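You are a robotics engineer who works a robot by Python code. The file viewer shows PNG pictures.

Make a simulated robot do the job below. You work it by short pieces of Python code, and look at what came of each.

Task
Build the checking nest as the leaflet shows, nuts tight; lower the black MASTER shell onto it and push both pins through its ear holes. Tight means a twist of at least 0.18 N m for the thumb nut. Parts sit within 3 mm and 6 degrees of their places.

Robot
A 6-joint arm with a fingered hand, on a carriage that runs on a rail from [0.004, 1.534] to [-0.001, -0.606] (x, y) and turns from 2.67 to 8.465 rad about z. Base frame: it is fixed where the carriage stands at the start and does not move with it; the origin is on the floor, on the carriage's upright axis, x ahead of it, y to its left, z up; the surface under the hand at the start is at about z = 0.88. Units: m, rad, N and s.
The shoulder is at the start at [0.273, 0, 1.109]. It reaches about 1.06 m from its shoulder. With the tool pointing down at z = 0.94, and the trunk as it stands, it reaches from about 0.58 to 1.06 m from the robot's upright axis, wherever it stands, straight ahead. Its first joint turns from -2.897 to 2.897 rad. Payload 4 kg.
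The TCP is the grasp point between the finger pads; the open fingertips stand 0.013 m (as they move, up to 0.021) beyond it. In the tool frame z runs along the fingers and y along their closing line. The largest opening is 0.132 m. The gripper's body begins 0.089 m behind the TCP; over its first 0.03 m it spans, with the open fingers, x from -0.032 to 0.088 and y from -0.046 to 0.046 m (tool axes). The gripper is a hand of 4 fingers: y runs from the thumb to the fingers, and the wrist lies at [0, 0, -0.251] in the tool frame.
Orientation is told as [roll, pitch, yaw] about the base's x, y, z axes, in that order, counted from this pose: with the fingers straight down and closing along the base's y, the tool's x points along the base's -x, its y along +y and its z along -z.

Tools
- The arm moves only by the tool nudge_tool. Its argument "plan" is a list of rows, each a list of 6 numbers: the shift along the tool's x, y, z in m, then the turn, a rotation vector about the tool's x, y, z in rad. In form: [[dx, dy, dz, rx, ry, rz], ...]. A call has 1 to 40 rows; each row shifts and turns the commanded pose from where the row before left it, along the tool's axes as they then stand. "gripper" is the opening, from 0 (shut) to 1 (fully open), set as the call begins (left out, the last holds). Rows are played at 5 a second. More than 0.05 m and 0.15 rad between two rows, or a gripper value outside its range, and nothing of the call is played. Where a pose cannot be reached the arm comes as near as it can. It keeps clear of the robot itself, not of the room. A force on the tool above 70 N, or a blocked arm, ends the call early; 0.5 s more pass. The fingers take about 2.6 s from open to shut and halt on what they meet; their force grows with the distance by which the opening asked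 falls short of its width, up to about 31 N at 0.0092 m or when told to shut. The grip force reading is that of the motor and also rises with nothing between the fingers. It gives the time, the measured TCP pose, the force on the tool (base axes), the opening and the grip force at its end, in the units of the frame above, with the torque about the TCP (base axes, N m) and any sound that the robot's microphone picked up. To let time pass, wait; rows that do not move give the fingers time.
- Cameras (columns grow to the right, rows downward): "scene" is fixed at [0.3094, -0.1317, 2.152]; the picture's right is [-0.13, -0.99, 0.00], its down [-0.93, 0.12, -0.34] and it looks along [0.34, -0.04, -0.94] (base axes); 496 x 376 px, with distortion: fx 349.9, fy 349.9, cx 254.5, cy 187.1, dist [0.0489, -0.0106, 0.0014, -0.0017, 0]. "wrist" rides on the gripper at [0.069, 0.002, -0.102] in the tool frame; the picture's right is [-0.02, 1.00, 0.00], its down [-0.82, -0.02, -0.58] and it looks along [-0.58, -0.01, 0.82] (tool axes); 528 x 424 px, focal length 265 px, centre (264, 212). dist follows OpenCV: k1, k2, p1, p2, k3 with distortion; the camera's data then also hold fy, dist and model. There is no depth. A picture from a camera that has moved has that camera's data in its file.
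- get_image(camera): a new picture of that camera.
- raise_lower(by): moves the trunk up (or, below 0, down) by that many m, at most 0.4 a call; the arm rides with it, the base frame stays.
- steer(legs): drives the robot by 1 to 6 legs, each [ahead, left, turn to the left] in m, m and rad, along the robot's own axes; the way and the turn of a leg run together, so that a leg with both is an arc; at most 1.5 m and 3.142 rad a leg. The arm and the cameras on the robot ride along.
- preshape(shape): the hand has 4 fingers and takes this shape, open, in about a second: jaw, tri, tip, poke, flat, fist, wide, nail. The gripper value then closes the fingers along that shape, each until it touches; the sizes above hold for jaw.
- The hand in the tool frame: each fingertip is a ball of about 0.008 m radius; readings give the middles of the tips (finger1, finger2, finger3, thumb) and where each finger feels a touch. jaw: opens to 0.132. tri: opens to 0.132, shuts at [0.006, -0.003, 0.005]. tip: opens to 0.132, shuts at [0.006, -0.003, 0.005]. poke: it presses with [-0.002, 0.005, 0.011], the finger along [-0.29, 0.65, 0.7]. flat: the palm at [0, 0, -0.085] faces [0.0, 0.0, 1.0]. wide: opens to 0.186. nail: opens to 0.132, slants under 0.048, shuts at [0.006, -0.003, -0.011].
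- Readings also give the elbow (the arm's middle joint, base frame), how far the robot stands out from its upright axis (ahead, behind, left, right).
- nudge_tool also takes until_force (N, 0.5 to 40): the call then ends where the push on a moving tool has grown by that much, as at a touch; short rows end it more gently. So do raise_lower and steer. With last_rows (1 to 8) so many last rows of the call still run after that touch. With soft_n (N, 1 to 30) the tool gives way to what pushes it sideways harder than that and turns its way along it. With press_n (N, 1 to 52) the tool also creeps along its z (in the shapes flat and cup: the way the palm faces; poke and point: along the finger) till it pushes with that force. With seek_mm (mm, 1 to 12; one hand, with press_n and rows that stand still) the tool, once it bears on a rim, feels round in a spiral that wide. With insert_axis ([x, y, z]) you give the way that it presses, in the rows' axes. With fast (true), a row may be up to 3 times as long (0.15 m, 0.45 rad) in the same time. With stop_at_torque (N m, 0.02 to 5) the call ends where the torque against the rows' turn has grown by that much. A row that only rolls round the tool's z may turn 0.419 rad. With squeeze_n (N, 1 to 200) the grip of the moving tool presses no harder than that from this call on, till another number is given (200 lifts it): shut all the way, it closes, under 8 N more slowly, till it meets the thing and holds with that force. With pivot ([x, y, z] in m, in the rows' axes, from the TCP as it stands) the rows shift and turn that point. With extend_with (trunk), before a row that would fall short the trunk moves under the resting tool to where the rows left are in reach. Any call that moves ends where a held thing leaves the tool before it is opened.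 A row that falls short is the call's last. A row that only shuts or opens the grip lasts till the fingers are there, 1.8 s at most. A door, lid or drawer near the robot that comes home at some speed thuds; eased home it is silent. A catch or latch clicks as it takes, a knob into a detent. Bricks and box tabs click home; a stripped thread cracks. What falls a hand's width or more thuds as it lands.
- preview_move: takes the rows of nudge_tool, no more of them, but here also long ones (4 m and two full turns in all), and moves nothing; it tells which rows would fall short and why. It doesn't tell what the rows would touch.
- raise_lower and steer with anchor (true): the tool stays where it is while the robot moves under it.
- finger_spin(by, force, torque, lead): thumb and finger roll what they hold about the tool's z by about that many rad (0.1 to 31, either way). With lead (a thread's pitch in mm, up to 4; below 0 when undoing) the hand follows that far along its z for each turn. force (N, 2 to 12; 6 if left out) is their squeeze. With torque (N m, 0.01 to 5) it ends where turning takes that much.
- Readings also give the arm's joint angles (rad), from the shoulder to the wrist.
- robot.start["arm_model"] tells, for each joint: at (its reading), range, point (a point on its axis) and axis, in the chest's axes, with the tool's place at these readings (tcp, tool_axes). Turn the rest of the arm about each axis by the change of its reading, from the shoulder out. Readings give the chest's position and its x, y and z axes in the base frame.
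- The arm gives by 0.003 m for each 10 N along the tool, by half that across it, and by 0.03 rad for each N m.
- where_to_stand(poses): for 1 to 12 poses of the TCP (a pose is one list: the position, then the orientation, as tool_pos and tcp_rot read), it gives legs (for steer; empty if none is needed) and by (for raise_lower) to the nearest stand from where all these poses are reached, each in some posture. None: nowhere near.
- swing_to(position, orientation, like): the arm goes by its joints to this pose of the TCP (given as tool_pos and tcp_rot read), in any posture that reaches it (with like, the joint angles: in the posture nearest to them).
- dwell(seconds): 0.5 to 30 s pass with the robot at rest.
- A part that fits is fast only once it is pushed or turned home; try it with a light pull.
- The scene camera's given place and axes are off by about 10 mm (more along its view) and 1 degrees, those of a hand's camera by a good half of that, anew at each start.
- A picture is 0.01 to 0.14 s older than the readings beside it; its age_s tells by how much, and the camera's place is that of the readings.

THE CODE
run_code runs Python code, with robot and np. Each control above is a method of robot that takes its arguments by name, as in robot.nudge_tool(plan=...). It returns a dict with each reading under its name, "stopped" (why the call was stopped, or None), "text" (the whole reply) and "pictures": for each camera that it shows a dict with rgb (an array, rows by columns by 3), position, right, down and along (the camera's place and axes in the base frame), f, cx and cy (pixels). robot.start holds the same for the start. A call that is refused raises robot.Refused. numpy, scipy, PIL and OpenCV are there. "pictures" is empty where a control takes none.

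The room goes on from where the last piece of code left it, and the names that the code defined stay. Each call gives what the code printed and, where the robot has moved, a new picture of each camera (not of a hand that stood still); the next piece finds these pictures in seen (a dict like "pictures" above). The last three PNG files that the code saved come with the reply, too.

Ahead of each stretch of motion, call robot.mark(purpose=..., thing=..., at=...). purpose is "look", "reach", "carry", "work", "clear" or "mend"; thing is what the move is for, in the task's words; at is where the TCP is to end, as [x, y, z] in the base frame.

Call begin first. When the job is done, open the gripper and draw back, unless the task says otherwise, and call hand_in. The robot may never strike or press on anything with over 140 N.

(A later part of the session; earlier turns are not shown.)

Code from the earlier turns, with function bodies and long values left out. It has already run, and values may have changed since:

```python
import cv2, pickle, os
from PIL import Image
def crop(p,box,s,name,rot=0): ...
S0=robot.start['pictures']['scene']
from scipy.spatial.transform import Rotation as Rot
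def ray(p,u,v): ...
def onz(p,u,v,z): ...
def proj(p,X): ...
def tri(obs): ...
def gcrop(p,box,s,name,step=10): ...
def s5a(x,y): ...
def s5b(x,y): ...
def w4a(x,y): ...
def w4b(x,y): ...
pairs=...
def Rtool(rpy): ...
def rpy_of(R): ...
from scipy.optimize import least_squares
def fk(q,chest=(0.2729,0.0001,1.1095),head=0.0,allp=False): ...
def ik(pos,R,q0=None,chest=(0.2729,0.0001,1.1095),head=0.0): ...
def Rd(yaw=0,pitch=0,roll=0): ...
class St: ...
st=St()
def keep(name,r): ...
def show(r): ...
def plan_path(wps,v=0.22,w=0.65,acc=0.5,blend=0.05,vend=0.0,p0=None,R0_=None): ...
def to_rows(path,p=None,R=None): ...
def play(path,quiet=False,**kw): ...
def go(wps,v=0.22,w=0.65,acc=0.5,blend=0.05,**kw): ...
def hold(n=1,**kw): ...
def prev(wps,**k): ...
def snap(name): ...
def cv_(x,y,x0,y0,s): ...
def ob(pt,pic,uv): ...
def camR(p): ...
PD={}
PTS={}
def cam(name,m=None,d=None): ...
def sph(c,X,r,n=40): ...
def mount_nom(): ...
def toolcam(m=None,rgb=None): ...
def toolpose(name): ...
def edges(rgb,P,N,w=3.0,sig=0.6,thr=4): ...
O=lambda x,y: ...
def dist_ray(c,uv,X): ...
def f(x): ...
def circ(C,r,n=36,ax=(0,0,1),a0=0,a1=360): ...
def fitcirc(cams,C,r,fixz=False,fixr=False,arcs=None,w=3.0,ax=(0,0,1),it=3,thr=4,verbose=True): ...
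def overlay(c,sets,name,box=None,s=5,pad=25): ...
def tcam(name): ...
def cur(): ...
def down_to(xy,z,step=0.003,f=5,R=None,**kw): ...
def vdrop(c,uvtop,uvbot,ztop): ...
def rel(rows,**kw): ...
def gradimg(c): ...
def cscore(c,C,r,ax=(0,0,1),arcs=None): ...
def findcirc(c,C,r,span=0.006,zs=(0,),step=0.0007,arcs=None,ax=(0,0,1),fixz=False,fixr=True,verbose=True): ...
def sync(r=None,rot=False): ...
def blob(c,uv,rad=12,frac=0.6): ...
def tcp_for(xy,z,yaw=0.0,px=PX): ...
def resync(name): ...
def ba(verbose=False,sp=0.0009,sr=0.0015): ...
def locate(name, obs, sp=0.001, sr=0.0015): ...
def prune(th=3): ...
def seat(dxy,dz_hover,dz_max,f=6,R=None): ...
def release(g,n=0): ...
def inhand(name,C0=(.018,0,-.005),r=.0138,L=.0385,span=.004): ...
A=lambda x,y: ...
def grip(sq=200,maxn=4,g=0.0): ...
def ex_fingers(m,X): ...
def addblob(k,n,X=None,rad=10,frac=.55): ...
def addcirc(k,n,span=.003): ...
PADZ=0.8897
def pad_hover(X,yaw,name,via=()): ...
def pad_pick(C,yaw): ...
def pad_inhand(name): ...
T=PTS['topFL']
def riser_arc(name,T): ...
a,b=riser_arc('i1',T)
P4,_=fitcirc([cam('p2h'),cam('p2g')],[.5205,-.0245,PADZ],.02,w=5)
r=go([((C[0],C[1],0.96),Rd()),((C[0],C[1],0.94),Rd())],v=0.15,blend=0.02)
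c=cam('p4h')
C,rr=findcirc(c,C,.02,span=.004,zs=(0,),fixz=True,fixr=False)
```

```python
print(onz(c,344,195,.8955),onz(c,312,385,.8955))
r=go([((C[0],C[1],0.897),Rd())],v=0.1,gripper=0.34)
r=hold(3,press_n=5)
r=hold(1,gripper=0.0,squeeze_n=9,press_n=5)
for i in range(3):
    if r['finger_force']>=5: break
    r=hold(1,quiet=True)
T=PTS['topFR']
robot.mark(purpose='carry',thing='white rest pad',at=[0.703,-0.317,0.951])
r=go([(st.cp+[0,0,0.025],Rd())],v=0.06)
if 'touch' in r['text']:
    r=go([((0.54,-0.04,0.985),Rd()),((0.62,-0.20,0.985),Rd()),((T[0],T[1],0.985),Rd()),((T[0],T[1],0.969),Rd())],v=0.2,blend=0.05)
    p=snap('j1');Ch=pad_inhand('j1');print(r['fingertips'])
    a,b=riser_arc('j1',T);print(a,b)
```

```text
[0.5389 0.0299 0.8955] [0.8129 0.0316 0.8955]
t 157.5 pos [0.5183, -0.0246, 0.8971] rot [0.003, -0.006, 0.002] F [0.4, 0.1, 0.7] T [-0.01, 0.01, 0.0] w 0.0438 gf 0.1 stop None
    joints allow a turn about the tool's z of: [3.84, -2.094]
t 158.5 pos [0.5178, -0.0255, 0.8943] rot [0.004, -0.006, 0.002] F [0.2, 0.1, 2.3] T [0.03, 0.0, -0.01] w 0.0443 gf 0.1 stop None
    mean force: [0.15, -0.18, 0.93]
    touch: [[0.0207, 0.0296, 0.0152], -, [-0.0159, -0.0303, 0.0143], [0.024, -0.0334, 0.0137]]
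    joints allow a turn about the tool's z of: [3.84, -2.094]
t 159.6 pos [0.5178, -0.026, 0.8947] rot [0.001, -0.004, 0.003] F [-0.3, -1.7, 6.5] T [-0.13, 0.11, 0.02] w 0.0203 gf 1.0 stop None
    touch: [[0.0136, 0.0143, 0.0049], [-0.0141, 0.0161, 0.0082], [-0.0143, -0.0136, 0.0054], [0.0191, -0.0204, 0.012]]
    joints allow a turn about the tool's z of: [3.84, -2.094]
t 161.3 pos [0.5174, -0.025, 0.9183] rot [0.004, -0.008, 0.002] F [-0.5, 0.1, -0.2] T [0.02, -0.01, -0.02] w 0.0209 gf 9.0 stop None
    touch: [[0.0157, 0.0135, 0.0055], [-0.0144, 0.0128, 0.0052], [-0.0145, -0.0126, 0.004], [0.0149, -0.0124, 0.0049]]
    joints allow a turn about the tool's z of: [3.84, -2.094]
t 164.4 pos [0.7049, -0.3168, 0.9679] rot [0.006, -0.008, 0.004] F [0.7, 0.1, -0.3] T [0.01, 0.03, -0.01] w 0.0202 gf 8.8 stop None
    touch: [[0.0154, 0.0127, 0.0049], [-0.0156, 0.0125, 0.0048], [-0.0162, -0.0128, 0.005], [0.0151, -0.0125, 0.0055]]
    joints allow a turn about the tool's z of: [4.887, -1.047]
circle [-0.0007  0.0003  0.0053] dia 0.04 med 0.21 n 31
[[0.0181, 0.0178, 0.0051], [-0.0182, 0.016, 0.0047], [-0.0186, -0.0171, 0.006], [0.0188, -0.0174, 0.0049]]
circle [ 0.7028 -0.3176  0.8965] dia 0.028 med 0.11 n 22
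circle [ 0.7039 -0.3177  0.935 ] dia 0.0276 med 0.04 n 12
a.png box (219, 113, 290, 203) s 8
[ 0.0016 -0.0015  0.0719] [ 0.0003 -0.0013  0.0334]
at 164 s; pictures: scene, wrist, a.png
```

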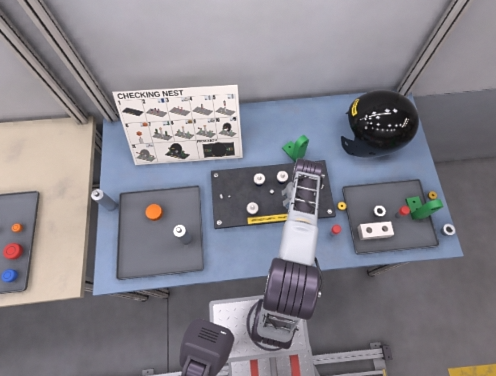

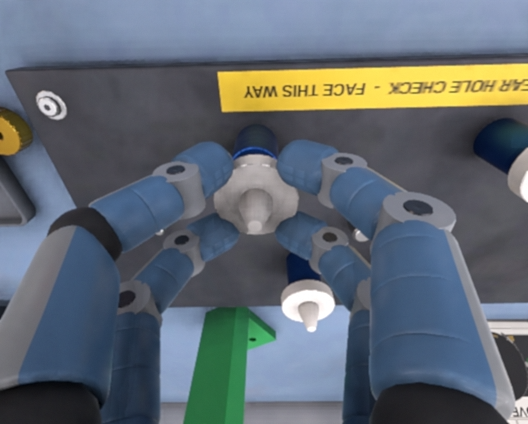

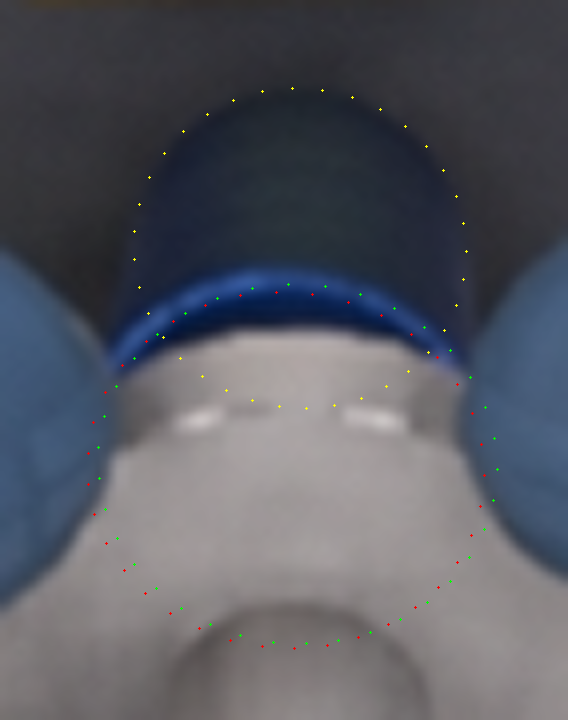

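```python
robot.mark(purpose='work',thing='white rest pad',at=[0.703,-0.318,0.951])
r=seat([-.0018,-.0016],0.007,0.023,f=5)
p=snap('j2');c=cam('j2');C,_=findcirc(c,T+[0,0,.010],.02,span=.002,zs=(-.002,0,.002,.005))
SK={k:pairs[k][0] for k in('screwTL','screwBL','centre','pegBackL','pegBackR','pegFrontL','dowelL','studL','riser1top','riser2top','leafBR')}
SX=[PTS[k] for k in SK];SU=list(SK.values())
cc=PTS['centre']
for X,uv in [([cc[0]+.096,cc[1]-.2045,.9002],s5b(304,475)),([cc[0]-.096,cc[1]-.2045,.9002],s5b(347,707)),([.7032,-.3172,.9085],s5b(177,682)),([cc[0],cc[1]-.1597,.9048],s5b(269,590)),
             ([.6258,.3725,.8897],s5a(130,892)),([.5865,-.087,.8897],s5a(782,877)),([.5612,-.152,.8897],s5a(875,902)),([.5185,-.0248,.8897],s5a(701,981)),([.497,.2069,.9258],s5a(351,1048)),([.6243,-.2265,.9258],s5a(968,794))]:
    SX.append(X);SU.append(uv)
SX=np.array(SX);SU=np.array(SU)
def scam(x,rgb=None):
    R=camR(S0);U,_,Vt=np.linalg.svd(R);R=U@Vt@Rot.from_rotvec(x[:3]).as_matrix();d=dict(S0);d.update(position=S0['position']+x[3:6],right=R[:,0],down=R[:,1],along=R[:,2])
    if rgb is not None: d['rgb']=rgb
    d.pop('G',None);return d
s=least_squares(lambda x:np.r_[((proj(scam(x),SX)-SU)/.3).ravel(),x[:3]/.02,x[3:]/.012],np.zeros(6),x_scale=.001,loss='soft_l1');st.sx=s.x;print(s.x,np.abs(s.fun[:-6]*.3).round(1))
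SC=scam(st.sx)
S2=scam(st.sx,robot.get_image(camera='scene')['pictures']['scene']['rgb'])
gcrop(S2,(85,180,200,250),12,'b.png',10)
```

```text
t 166.6 pos [0.7026, -0.3163, 0.9483] rot [0.004, -0.008, 0.002] F [0.1, 0.9, 1.4] T [-0.03, -0.01, -0.02] w 0.02 gf 9.0 stop stopped in row 8: the force on the tool changed by as much as was asked; the commanded pose now lies on the row's line, as far along as the tool got
    touch: [[0.0144, 0.0131, 0.004], [-0.0147, 0.0128, 0.0044], [-0.0146, -0.0129, 0.0047], [0.0154, -0.0135, 0.0044]]
    joints allow a turn about the tool's z of: [4.887, -1.047]
    stopped in row 8: the force on the tool changed by as much as was asked; the commanded pose now lies on the row's line, as far along as the tool got
circle [ 0.7021 -0.318   0.9454] dia 0.04 med 0.33 n 36
[ 0.0123 -0.0031 -0.0201  0.0207  0.009  -0.0086] [0.1 0.5 0.2 0.1 0.  0.1 0.  0.2 0.  0.2 0.3 0.1 0.3 0.2 0.3 0.5 0.2 0.2 0.  0.5 0.  0.1 0.  0.7 0.3 0.  0.2 0.1 0.2 0.  0.2 0.1 0.3 0.1 0.2 0.  0.2 0.2 0.1
 0.5 0.2 0.1]
at 167 s; pictures: scene, wrist, b.png
```

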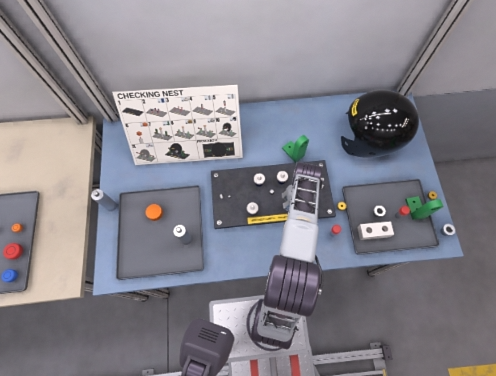

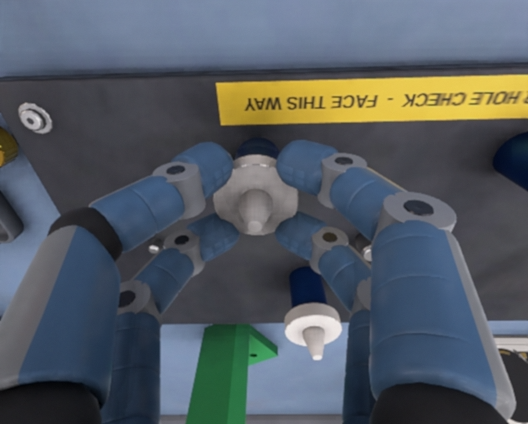

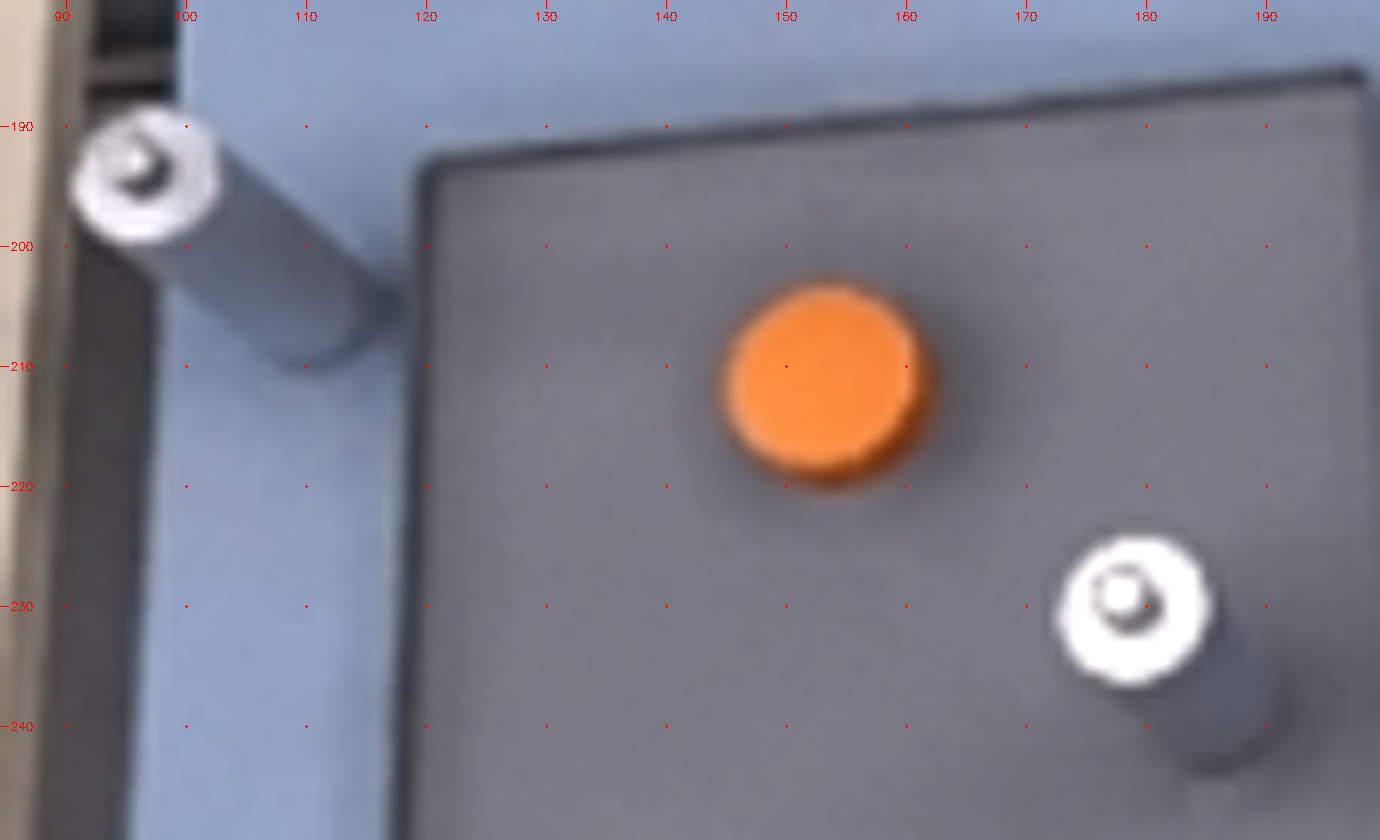

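```python
ims=[robot.get_image(camera='scene')['pictures']['scene']['rgb'].astype(float) for i in range(6)]
S2=scam(st.sx,np.mean(ims,0).astype(np.uint8))
Ab,_=fitcirc([S2,cam('p1h')],[.787,.366,.88],.02,fixr=True,fixz=True,arcs=[[(150,300)],[(170,280)]],w=3,thr=2)
At,ra=fitcirc([S2],onz(S2,96.6,194.2,1.01),.02,fixz=True,w=2)
uvA=proj(S2,At)[0]
s=least_squares(lambda z:proj(S2,[Ab[0],Ab[1],z[0]])[0]-uvA,[1.01]);print('A top z',s.x,s.fun)
CB,rb=fitcirc([cam('start'),cam('low'),S2],[.6305,.09,1.011],.02,w=2)
c=cam('start')
for h in(.012,.016,.02,.024): print(h,'B start',proj(c,CB+[0,0,h])[0],'B scene',proj(S2,CB+[0,0,h])[0],'A scene',proj(S2,[Ab[0],Ab[1],s.x[0]+h])[0])
print(w4b(340,603))
# leaflet plane
LB=PTS['leafBR'];
def rect(c,org,e1,e2,box,ppm):
    a,b=np.meshgrid(np.arange(box[0],box[2],1/ppm),np.arange(box[3],box[1],-1/ppm))
    X=org+a[...,None]*e1+b[...,None]*e2;uv=proj(c,X.reshape(-1,3)).reshape(*a.shape,2).astype(np.float32)
    return cv2.remap(np.ascontiguousarray(c['rgb']),uv[...,0],uv[...,1],cv2.INTER_CUBIC)
TR,e=tri([(cam('start'),194,414),(SC,*s5a(788,73))]);print(TR,e)
BL=onz(SC,*s5a(277,474),.8864);e1=(LB-BL)/np.linalg.norm(LB-BL);e2=(TR-LB);e2-=e1*(e2@e1);print(np.linalg.norm(LB-BL),np.linalg.norm(e2));e2/=np.linalg.norm(e2)
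Image.fromarray(rect(cam('start'),BL,e1,e2,(0.24,0.17,0.42,0.27),7000)).save('a.png')
Image.fromarray(rect(cam('r1h'),BL,e1,e2,(0.0,0.07,0.19,0.16),7000)).save('b.png')
Image.fromarray(rect(cam('leaf1'),BL,e1,e2,(0.09,0.08,0.40,0.23),4500)).save('c.png')
```

```text
circle [0.7854 0.3635 0.88  ] dia 0.04 med 0.07 n 21
circle [0.786  0.3623 1.01  ] dia 0.0396 med 0.12 n 47
A top z [1.009] [-0.2523  0.3188]
circle [0.63   0.09   1.0104] dia 0.04 med 0.14 n 127
0.012 B start [344.1953 149.4961] B scene [178.4412 229.406 ] A scene [ 94.9546 193.2484]
0.016 B start [345.0035 150.7953] B scene [178.1966 229.1098] A scene [ 94.4468 192.8468]
0.02 B start [345.8286 152.1218] B scene [177.9504 228.8116] A scene [ 93.9358 192.4426]
0.024 B start [346.6712 153.4763] B scene [177.7026 228.5114] A scene [ 93.4214 192.0357]
(344.5, 150.25)
[ 1.0845 -0.1473  1.1455] [array([-0.2, -0.1]), array([-0.1, -0. ])]
0.4195321798231293 0.3008726332148327
at 167 s; pictures: a.png, b.png, c.png
```

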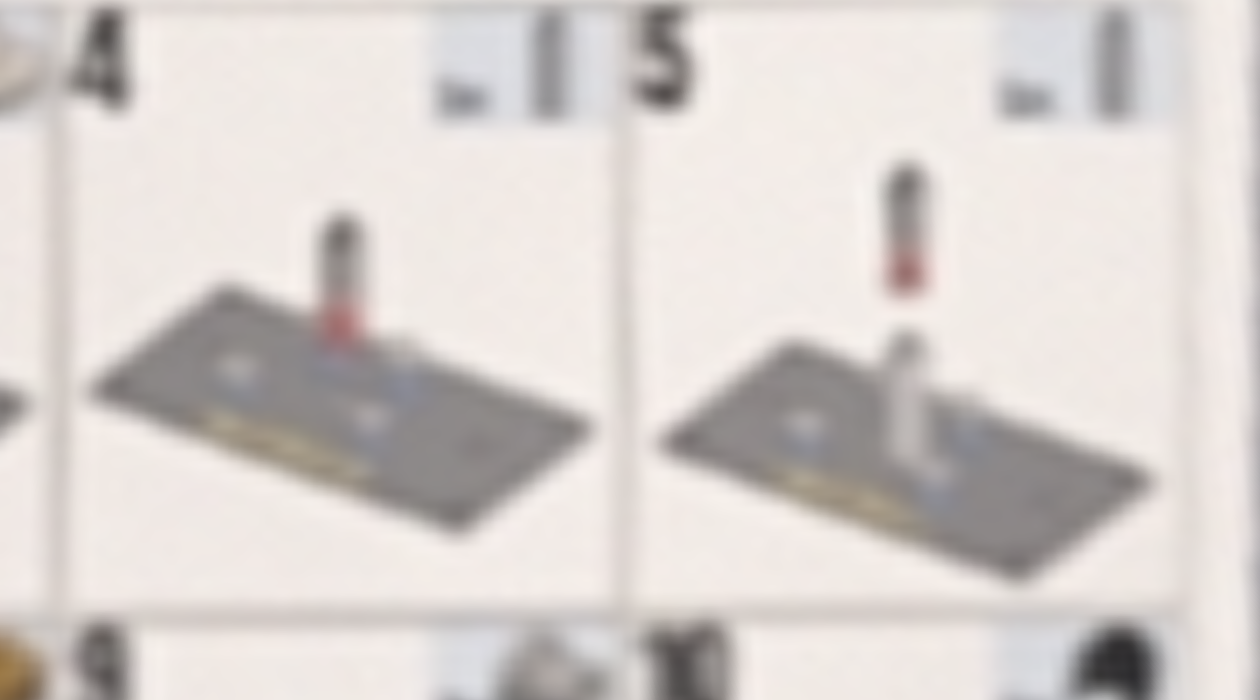

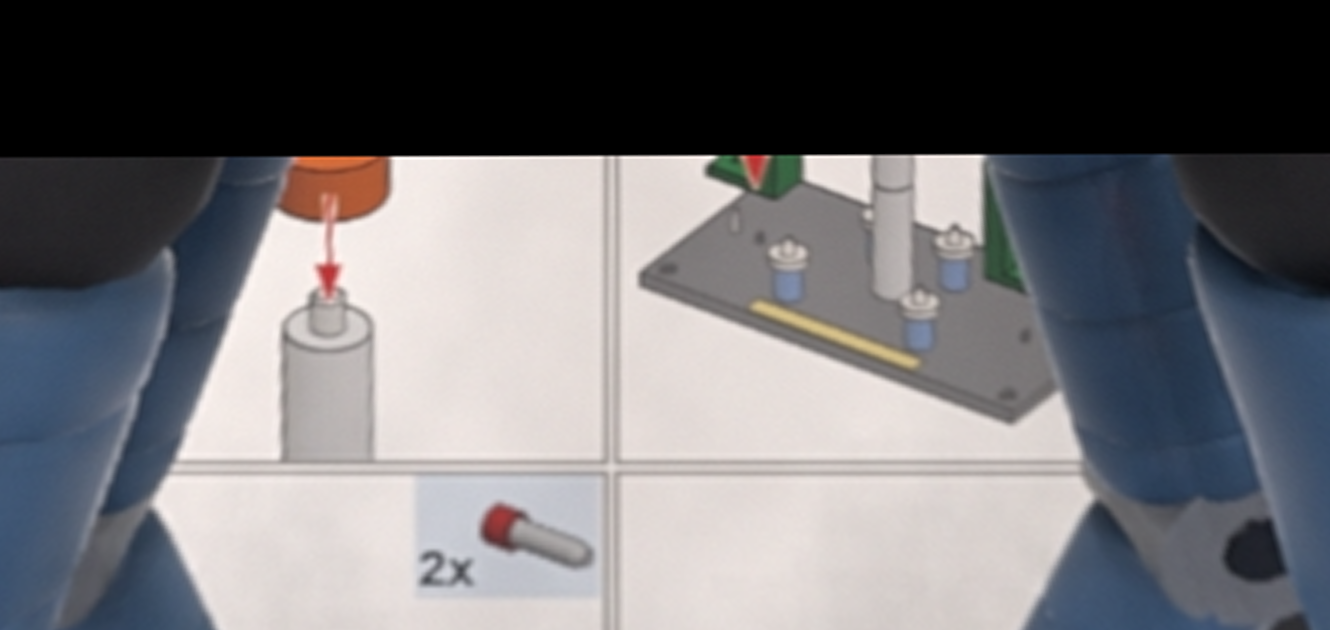

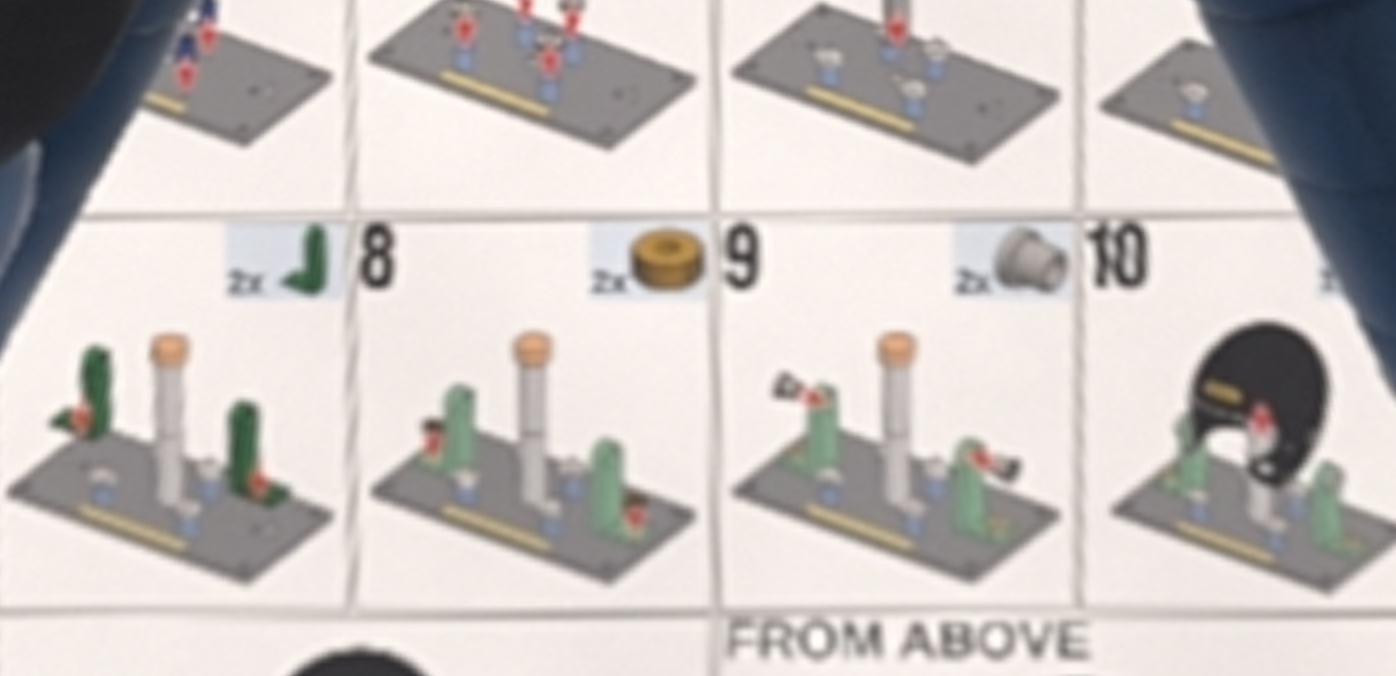

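```python
robot.mark(purpose='clear',thing='white rest pad',at=[0.70,-0.317,1.0])
r=release(0.42);resync('j2')
robot.mark(purpose='reach',thing='lower column',at=[0.63,0.09,0.99])
r=go([(st.cp+[0,0,0.06],Rd()),((0.645,0.0,1.075),Rd()),((CB[0],CB[1],1.07),Rd()),((CB[0],CB[1],1.045),Rd())],v=0.24,blend=0.04)
p=snap('cBh');resync('cBh');tp,tR=toolpose('cBh');print(rpy_of(tR))
c=cam('cBh');C,rr=findcirc(c,CB,.02,span=.005,zs=(0,),fixz=True,fixr=False);print(tR.T@(C-tp))
overlay(c,[circ(C,rr),circ([C[0],C[1],.882],.02),circ(C+[0,0,.016],.006),circ(C,.008)],'a.png',s=6,pad=25)
```

```text
t 171.2 pos [0.6297, 0.0891, 1.0468] rot [0.003, -0.001, -0.006] F [0.3, 0.8, -0.3] T [0.02, 0.0, 0.0] w 0.0562 gf 0.0 stop None
    joints allow a turn about the tool's z of: [3.84, -2.094]
[ 0.0048  0.0024 -0.0068]
circle [0.6298 0.0911 1.0104] dia 0.0399 med 0.15 n 47
[0.0016 0.0003 0.0364]
a.png box (196, 60, 317, 222) s 6
at 171 s; pictures: scene, wrist, a.png
```

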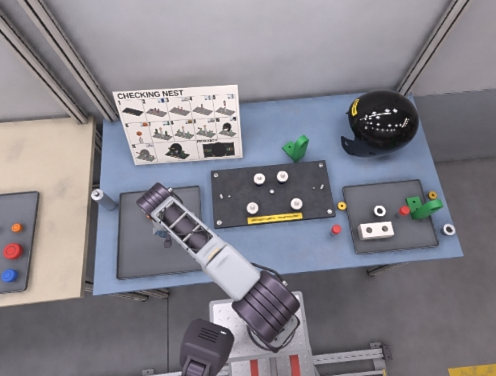

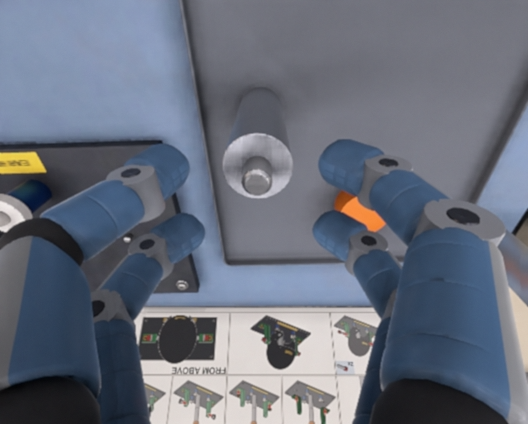

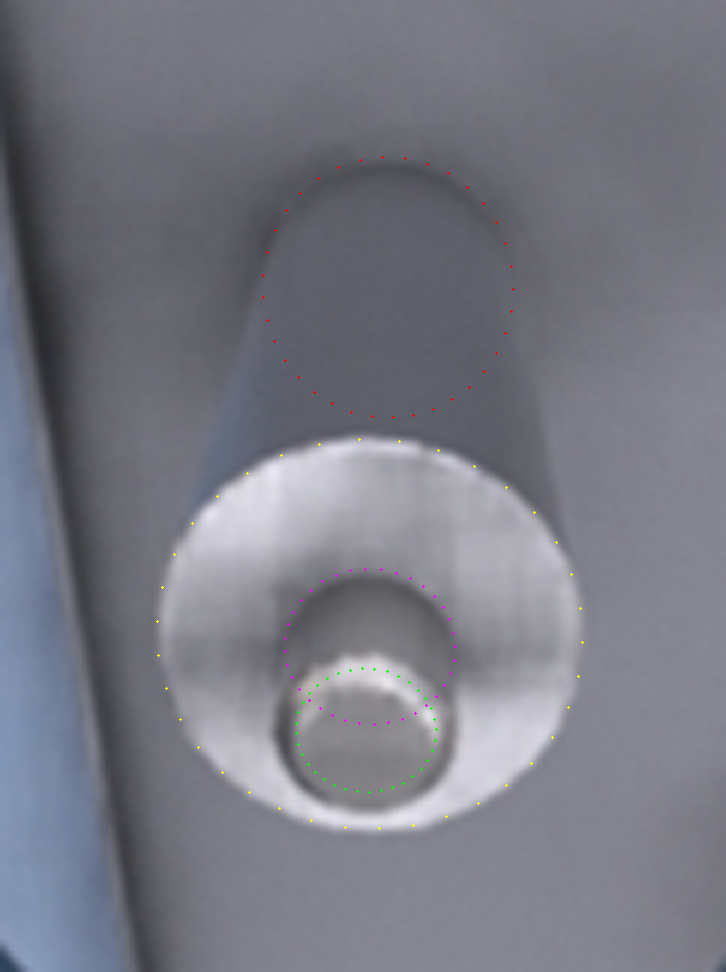

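```python
r=go([((C[0],C[1],1.02),Rd()),((C[0],C[1],0.992),Rd())],v=0.1,blend=0.01)
r=grip(22);print(r['fingertips'])
p=snap('cBg')
T=PTS['centre'].copy()
robot.mark(purpose='carry',thing='lower column',at=[0.77,-0.238,1.007])
r=go([((C[0],C[1],1.10),Rd()),((T[0],T[1],1.10),Rd()),((T[0],T[1],1.034),Rd())],v=0.18,acc=0.35,blend=0.025)
p=snap('k1');print(r['fingertips'])
def col_inhand(name,top=-0.0185,L=.13):
    c=tcam(name);Ct,_=findcirc(c,[0,0,top],.02,span=.002,zs=(-.002,0,.002),verbose=False)
    Cb,_=findcirc(c,[Ct[0],Ct[1],Ct[2]+L],.02,span=.005,step=.0005,fixz=True,arcs=[(-75,75)],verbose=False)
    print(name,'top',Ct,'bottom',Cb);return Ct,Cb
col_inhand('cBg');Ct,Cb=col_inhand('k1')
tp,tR=toolpose('k1')
overlay(cam('k1'),[circ(tp+tR@Ct,.02),circ(tp+tR@Cb,.02),np.array([PTS['dowelL'],PTS['studL'],2*T-PTS['dowelL']-[0,0,2*(T[2]-PTS['dowelL'][2])]])],'a.png',box=(0,0,528,290),s=3)
```

```text
t 172.4 pos [0.6302, 0.0913, 0.9915] rot [-0.004, 0.001, 0.002] F [-0.1, 0.6, 0.0] T [0.01, -0.01, -0.03] w 0.0562 gf 0.0 stop None
    joints allow a turn about the tool's z of: [3.84, -2.094]
t 175.0 pos [0.6302, 0.0914, 0.991] rot [-0.002, 0.001, 0.002] F [0.2, 0.2, -1.0] T [0.02, 0.02, -0.01] w 0.0218 gf 15.5 stop None
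    mean force: [0.35, 0.25, -0.18]
    touch: [[0.0153, 0.0127, 0.0053], [-0.0141, 0.0092, 0.0046], [-0.0133, -0.012, 0.0039], [0.0174, -0.0161, 0.005]]
    joints allow a turn about the tool's z of: [3.84, -2.094]
[[0.0182, 0.0166, 0.0055], [-0.018, 0.0107, 0.0041], [-0.018, -0.0152, 0.0047], [0.0201, -0.0205, 0.0049]]
t 179.1 pos [0.7725, -0.2378, 1.0323] rot [-0.002, 0.001, 0.003] F [-0.2, -0.4, -4.2] T [-0.01, -0.03, 0.0] w 0.0214 gf 21.6 stop None
    touch: [[0.0155, 0.0136, 0.0055], [-0.0142, 0.0076, 0.0058], [-0.0142, -0.0108, 0.0052], [0.0161, -0.0163, 0.0033]]
    joints allow a turn about the tool's z of: [4.712, -1.222]
[[0.0182, 0.0166, 0.0055], [-0.018, 0.0107, 0.0041], [-0.0181, -0.0142, 0.004], [0.019, -0.0189, 0.0041]]
cBg top [ 0.0015 -0.0015 -0.0205] bottom [-0.0003 -0.001   0.1095]
k1 top [ 0.0008 -0.0015 -0.0201] bottom [ 0.0005 -0.0011  0.1099]
a.png box (0, 0, 528, 290) s 3
at 179 s; pictures: scene, wrist, a.png
```

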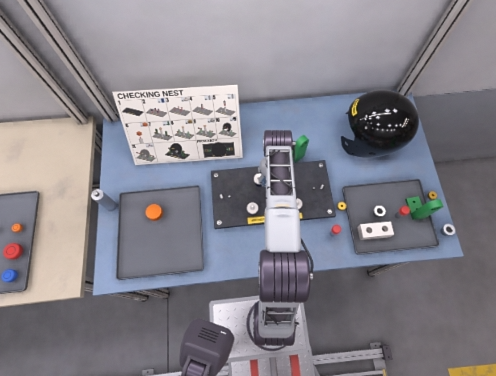

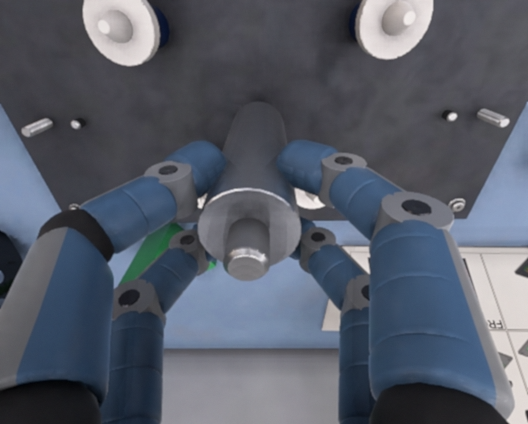

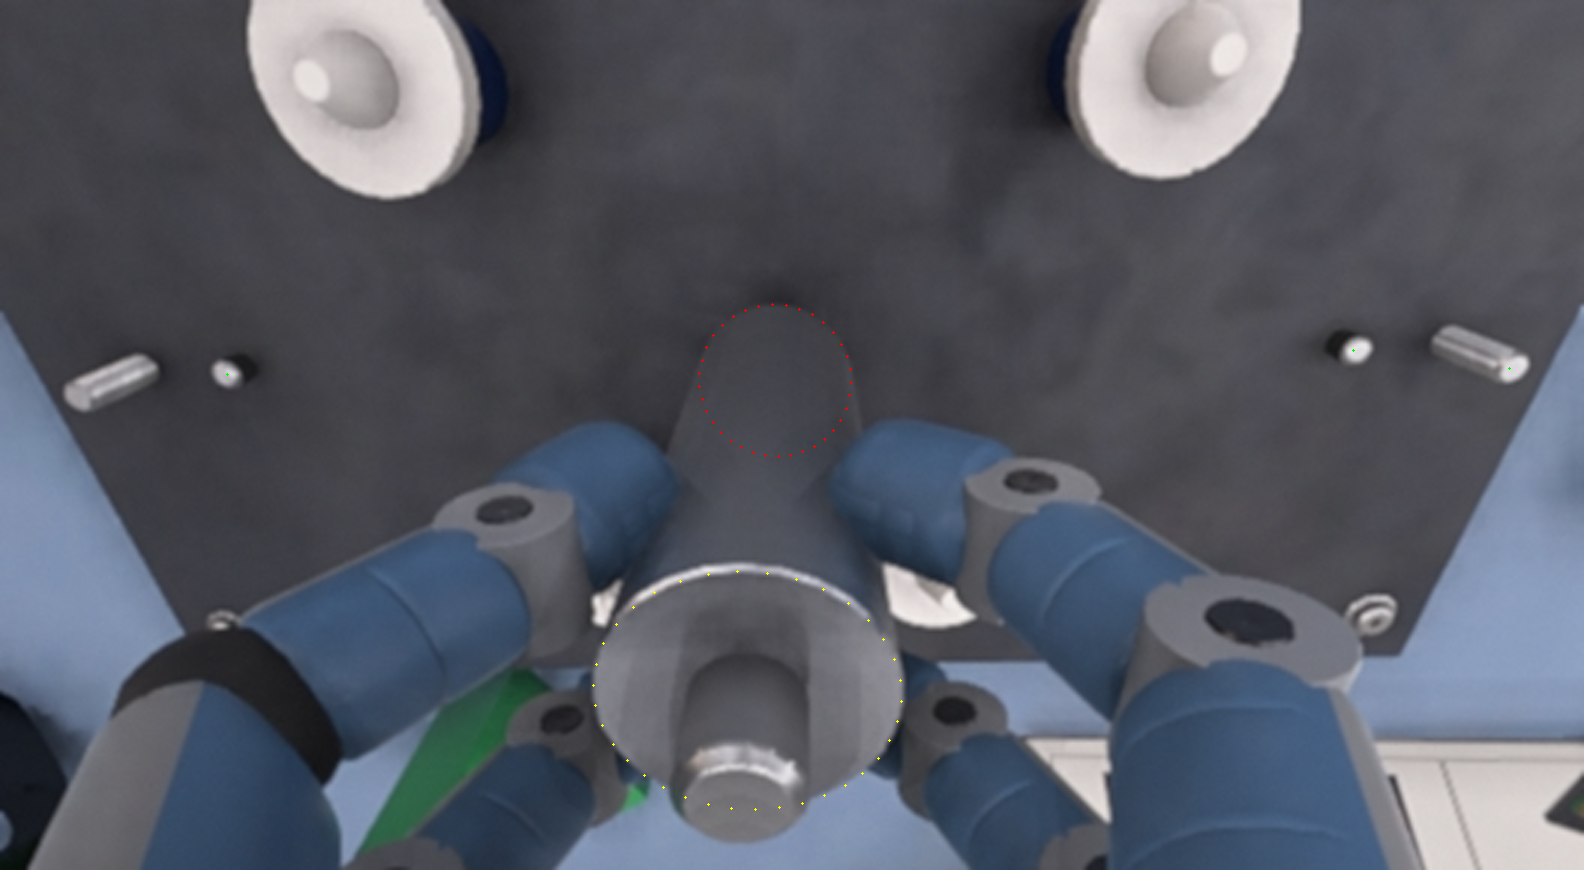

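```python
A=lambda x,y:cv_(x,y,0,0,3)
ob('dowelL','k1',A(1357,349));ob('studL','k1',A(1514,368));ob('dowelR','k1',A(226,374));ob('studR','k1',A(79,396));ob('screwTL','k1',A(1375,620))
PTS['dowelR']=np.array([.7695,-.398,.905]);PTS['studR']=np.array([.7695,-.428,.9227])
for n in('g1','g2','g3','d1'): addblob('dowelR',n,rad=14,frac=.75)
ba();prune(2.5);ba();print(PTS['dowelL'],PTS['dowelR'],PTS['centre'],PD['k1'])
tp,tR=toolpose('k1');d=PTS['centre']-(tp+tR@Cb);print(d)
robot.mark(purpose='work',thing='lower column',at=[0.77,-0.238,1.007])
r=seat(d[:2],0.007,0.033,f=8)
p=snap('k2');tp,tR=toolpose('k2');Ct,Cb=col_inhand('k2');print(tp+tR@Ct,tp+tR@Cb)
```

```text
dowelR g1 [46.4 82.3] [ 0.9 -0.9]
dowelR g2 [37.4 85.6] [4.6 2.2]
dowelR g3 [34.  87.6] [4.  0.8]
dowelR d1 [10.4 42.1] [2.8 0. ]
[ 0.7703 -0.0788  0.9046] [ 0.7697 -0.3981  0.9035] [ 0.7699 -0.2382  0.9133] [ 0.0003 -0.0005 -0.0007  0.0004 -0.0002 -0.0006]
[-0.0008  0.0014 -0.0089]
t 181.8 pos [0.7717, -0.2365, 1.0022] rot [-0.004, -0.007, 0.002] F [4.1, 0.8, 1.3] T [0.06, -0.18, 0.0] w 0.0216 gf 21.9 stop None
    touch: [[0.016, 0.0134, 0.0045], [-0.0151, 0.0076, 0.0071], [-0.0143, -0.0112, 0.007], [0.017, -0.0159, 0.0041]]
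    joints allow a turn about the tool's z of: [4.538, -1.222]
k2 top [ 0.0007 -0.0014 -0.0202] bottom [-0.0012  0.0001  0.1098]
[ 0.77   -0.2383  1.0215] [ 0.7726 -0.2371  0.8915]
at 182 s; pictures: scene, wrist
```

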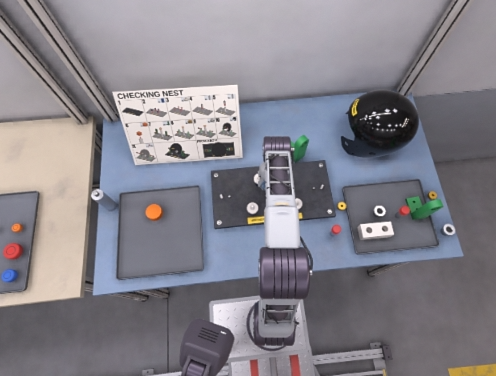

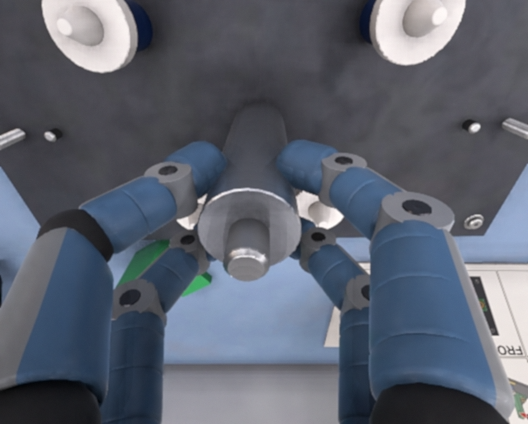

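```python
r=hold(4,press_n=10)
robot.mark(purpose='clear',thing='lower column',at=[0.77,-0.238,1.07])
r=rel([[0,0,-0.002]]*2+[[0,0,0]]*1,gripper=0.42)
p=snap('k3');c=cam('k3');C,_=findcirc(c,[.77,-.238,1.0215],.02,span=.002,zs=(-.002,0,.002));print(r['grip_width'])
c=cam('cBh');
overlay(c,[circ([.6298,.0911,z],.02,60) for z in(.880,.885,.89)],'a.png',s=14,pad=6)
c=cam('low')
overlay(c,[circ([.6298,.0905,z],.02,60) for z in(.880,.885,.89)],'b.png',s=14,pad=6)
```

```text
t 183.1 pos [0.7722, -0.2364, 1.0019] rot [-0.005, -0.007, 0.0] F [3.2, 0.3, 4.4] T [0.03, -0.13, -0.01] w 0.0219 gf 22.2 stop None
    mean force: [3.89, 0.17, 4.81]
    touch: [[0.0162, 0.0136, 0.0042], [-0.0139, 0.0083, 0.0069], [-0.0137, -0.0119, 0.0063], [0.0169, -0.016, 0.0038]]
    joints allow a turn about the tool's z of: [4.538, -1.222]
t 184.2 pos [0.77, -0.236, 1.0017] rot [-0.002, 0.002, 0.0] F [0.6, -0.3, 0.0] T [-0.01, 0.01, -0.05] w 0.0446 gf 0.1 stop None
    joints allow a turn about the tool's z of: [4.538, -1.222]
circle [ 0.7718 -0.2388  1.021 ] dia 0.04 med 0.25 n 33
0.0446
a.png box (232, 79, 287, 137) s 14
b.png box (322, 126, 371, 174) s 14
at 184 s; pictures: scene, wrist, a.png, b.png
```

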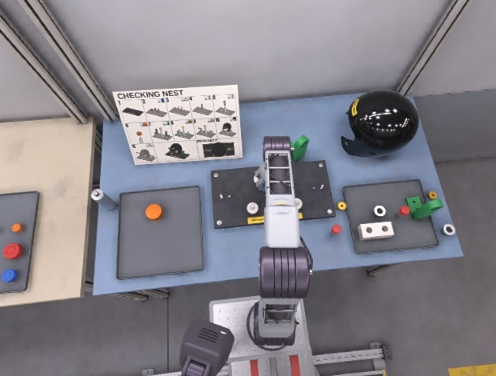

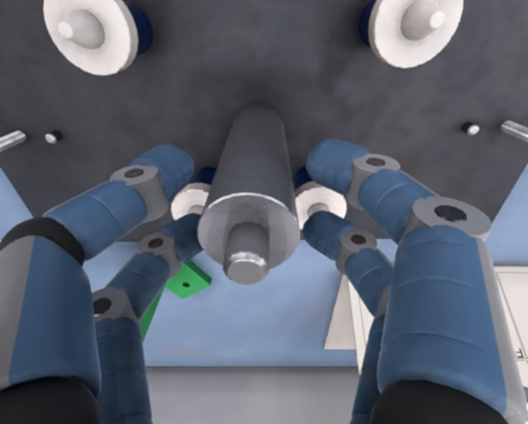

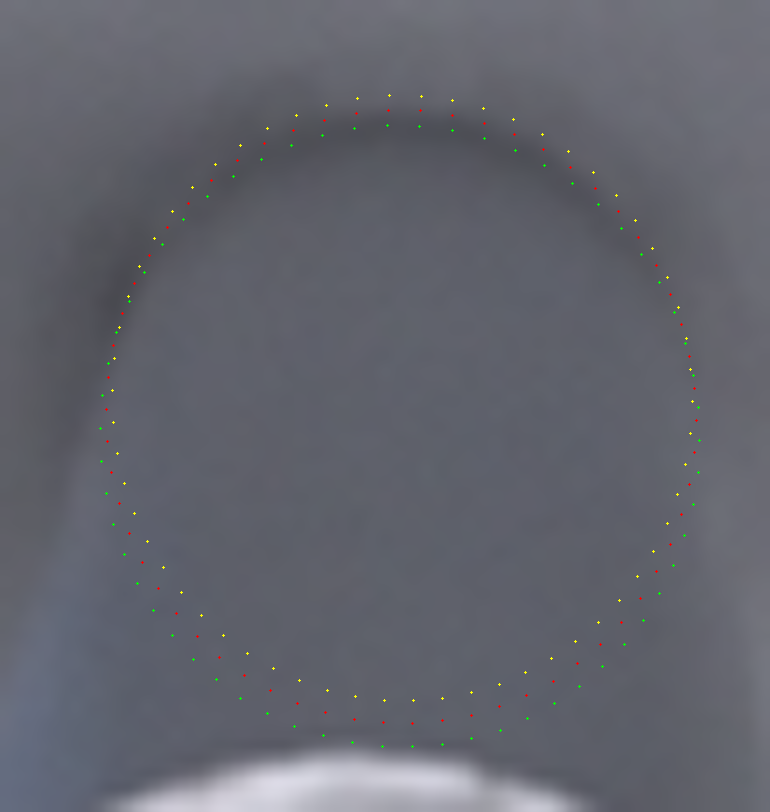

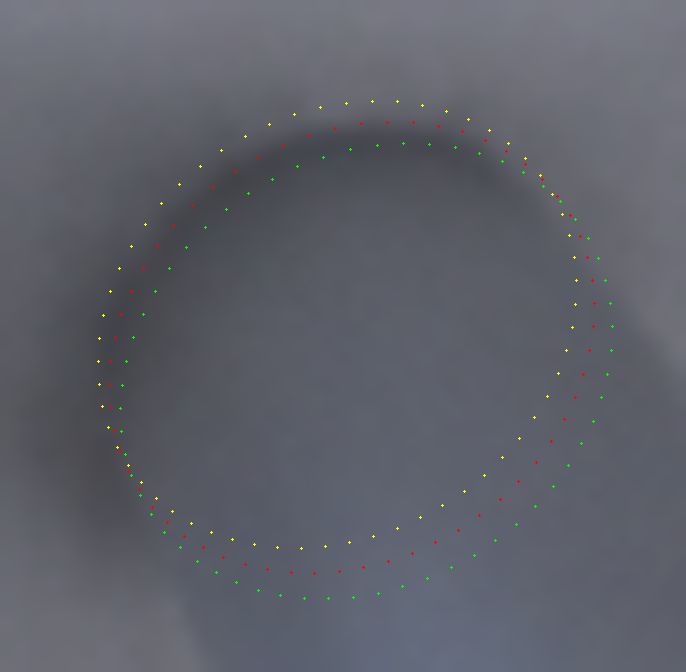

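```python
resync('k3')
robot.mark(purpose='reach',thing='upper column',at=[0.785,0.363,0.987])
wps=[(st.cp+[0,0,0.075],Rd()),((0.78,0.30,1.065),Rd()),((0.7854,0.3635,1.06),Rd()),((0.7854,0.3635,1.042),Rd())]
print(robot.preview_move(plan=to_rows(plan_path(wps,v=0.24,blend=0.04)))['text'][:400])
r=go(wps,v=0.24,blend=0.04,gripper=0.42)
p=snap('cAh');resync('cAh');tp,tR=toolpose('cAh');print(rpy_of(tR))
c=cam('cAh');C,rr=findcirc(c,[.7854,.3635,1.006],.02,span=.005,zs=(-.002,0,.002,.004));print(tR.T@(C-tp))
overlay(c,[circ(C,rr),circ([C[0],C[1],.88],.02),circ(C+[0,0,.0165],.006),circ(C,.008)],'a.png',s=6,pad=25)
```

```text
every row is in reach
fingertips at the last pose, as now bent (base frame): [[0.766, 0.395, 1.038], [0.802, 0.397, 1.039], [0.802, 0.332, 1.038], [0.766, 0.329, 1.038]]
t 188.2 pos [0.784, 0.3651, 1.0427] rot [0.003, -0.004, 0.002] F [0.6, 0.5, 0.0] T [-0.01, 0.01, -0.02] w 0.0557 gf 0.1 stop None
    joints allow a turn about the tool's z of: [3.665, -2.269]
[ 0.0039 -0.0008  0.0021]
circle [0.7857 0.3634 1.006 ] dia 0.04 med 0.2 n 47
[-0.0016 -0.0008  0.0365]
a.png box (195, 64, 315, 227) s 6
at 188 s; pictures: scene, wrist, a.png
```

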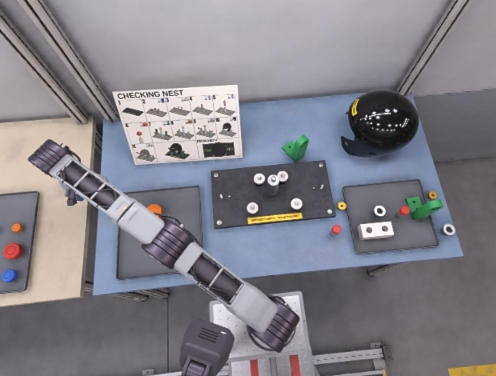

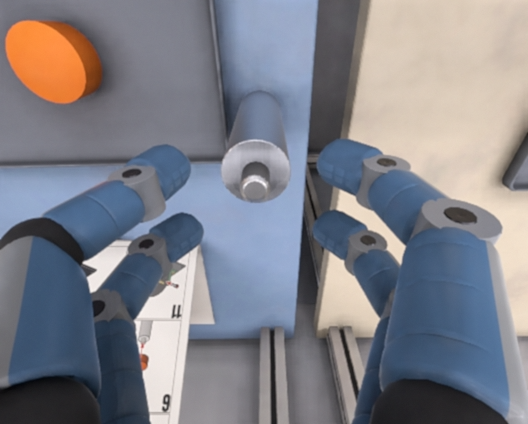

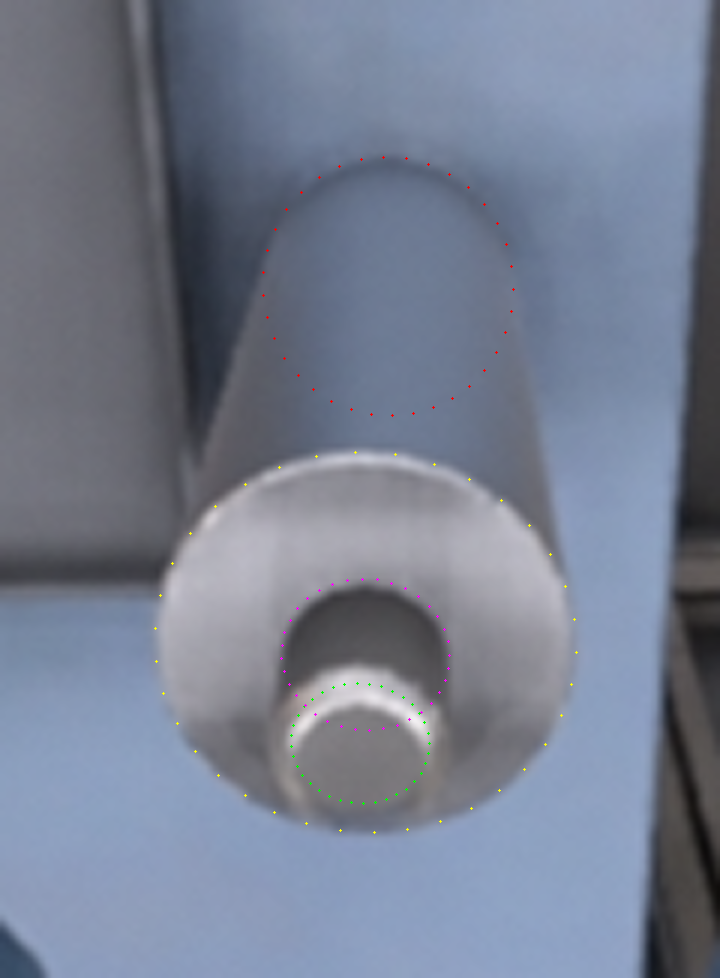

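```python
r=go([((C[0],C[1],1.015),Rd()),((C[0],C[1],0.987),Rd())],v=0.1,blend=0.01)
r=grip(22);print(r['fingertips'])
T=np.array([.7705,-.2384,1.0215])
robot.mark(purpose='carry',thing='upper column',at=[0.77,-0.238,1.127])
r=go([((C[0],C[1],1.04),Rd()),((0.765,0.05,1.17),Rd()),((T[0],T[1],1.17),Rd()),((T[0],T[1],1.153),Rd())],v=0.18,acc=0.35,blend=0.03)
p=snap('l1');print(r['fingertips'])
Ct,Cb=col_inhand('l1',L=.125)
tp,tR=toolpose('l1');c=cam('l1');print(rpy_of(tR))
Cl,_=fitcirc([c],T,.02,fixr=True,fixz=True,arcs=[[(110,250)]],w=3)
print(Cl-(tp+tR@Cb))
overlay(c,[circ(tp+tR@Cb,.02),circ(Cl,.02),circ(T,.02)],'a.png',s=10,pad=25)
```

```text
t 189.3 pos [0.7854, 0.362, 0.9867] rot [-0.005, 0.0, 0.001] F [-0.6, 0.7, -0.4] T [0.0, -0.01, 0.0] w 0.0557 gf 0.1 stop None
    joints allow a turn about the tool's z of: [3.665, -2.269]
t 191.2 pos [0.7852, 0.3621, 0.9863] rot [-0.005, 0.0, 0.001] F [0.0, 0.1, 0.0] T [-0.02, -0.02, 0.03] w 0.0203 gf 21.9 stop None
    mean force: [-0.05, -0.01, 0.07]
    touch: [[0.0154, 0.0142, 0.0049], [-0.0155, 0.0132, 0.0043], [-0.0153, -0.0135, 0.0052], [0.0154, -0.0121, 0.0041]]
    joints allow a turn about the tool's z of: [3.665, -2.269]
[[0.0181, 0.0168, 0.0051], [-0.0175, 0.0174, 0.0042], [-0.0174, -0.0158, 0.005], [0.0196, -0.0165, 0.0046]]
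t 196.1 pos [0.771, -0.2388, 1.1566] rot [-0.006, -0.001, 0.001] F [0.6, -0.2, -4.8] T [0.01, -0.02, 0.04] w 0.0201 gf 21.7 stop None
    touch: [[0.0151, 0.0131, 0.0054], [-0.015, 0.0129, 0.0049], [-0.0146, -0.012, 0.005], [0.0161, -0.0125, 0.0048]]
    joints allow a turn about the tool's z of: [4.538, -1.222]
[[0.018, 0.0151, 0.004], [-0.0178, 0.0169, 0.0038], [-0.0183, -0.0147, 0.0041], [0.0189, -0.0151, 0.0044]]
l1 top [-0.0003  0.0007 -0.0204] bottom [0.0047 0.0028 0.1046]
[-0.0058  0.0007  0.0009]
circle [ 0.77   -0.2386  1.0215] dia 0.04 med 0.07 n 19
[ 0.0037 -0.0011 -0.0306]
a.png box (211, 68, 313, 174) s 10
at 196 s; pictures: scene, wrist, a.png
```

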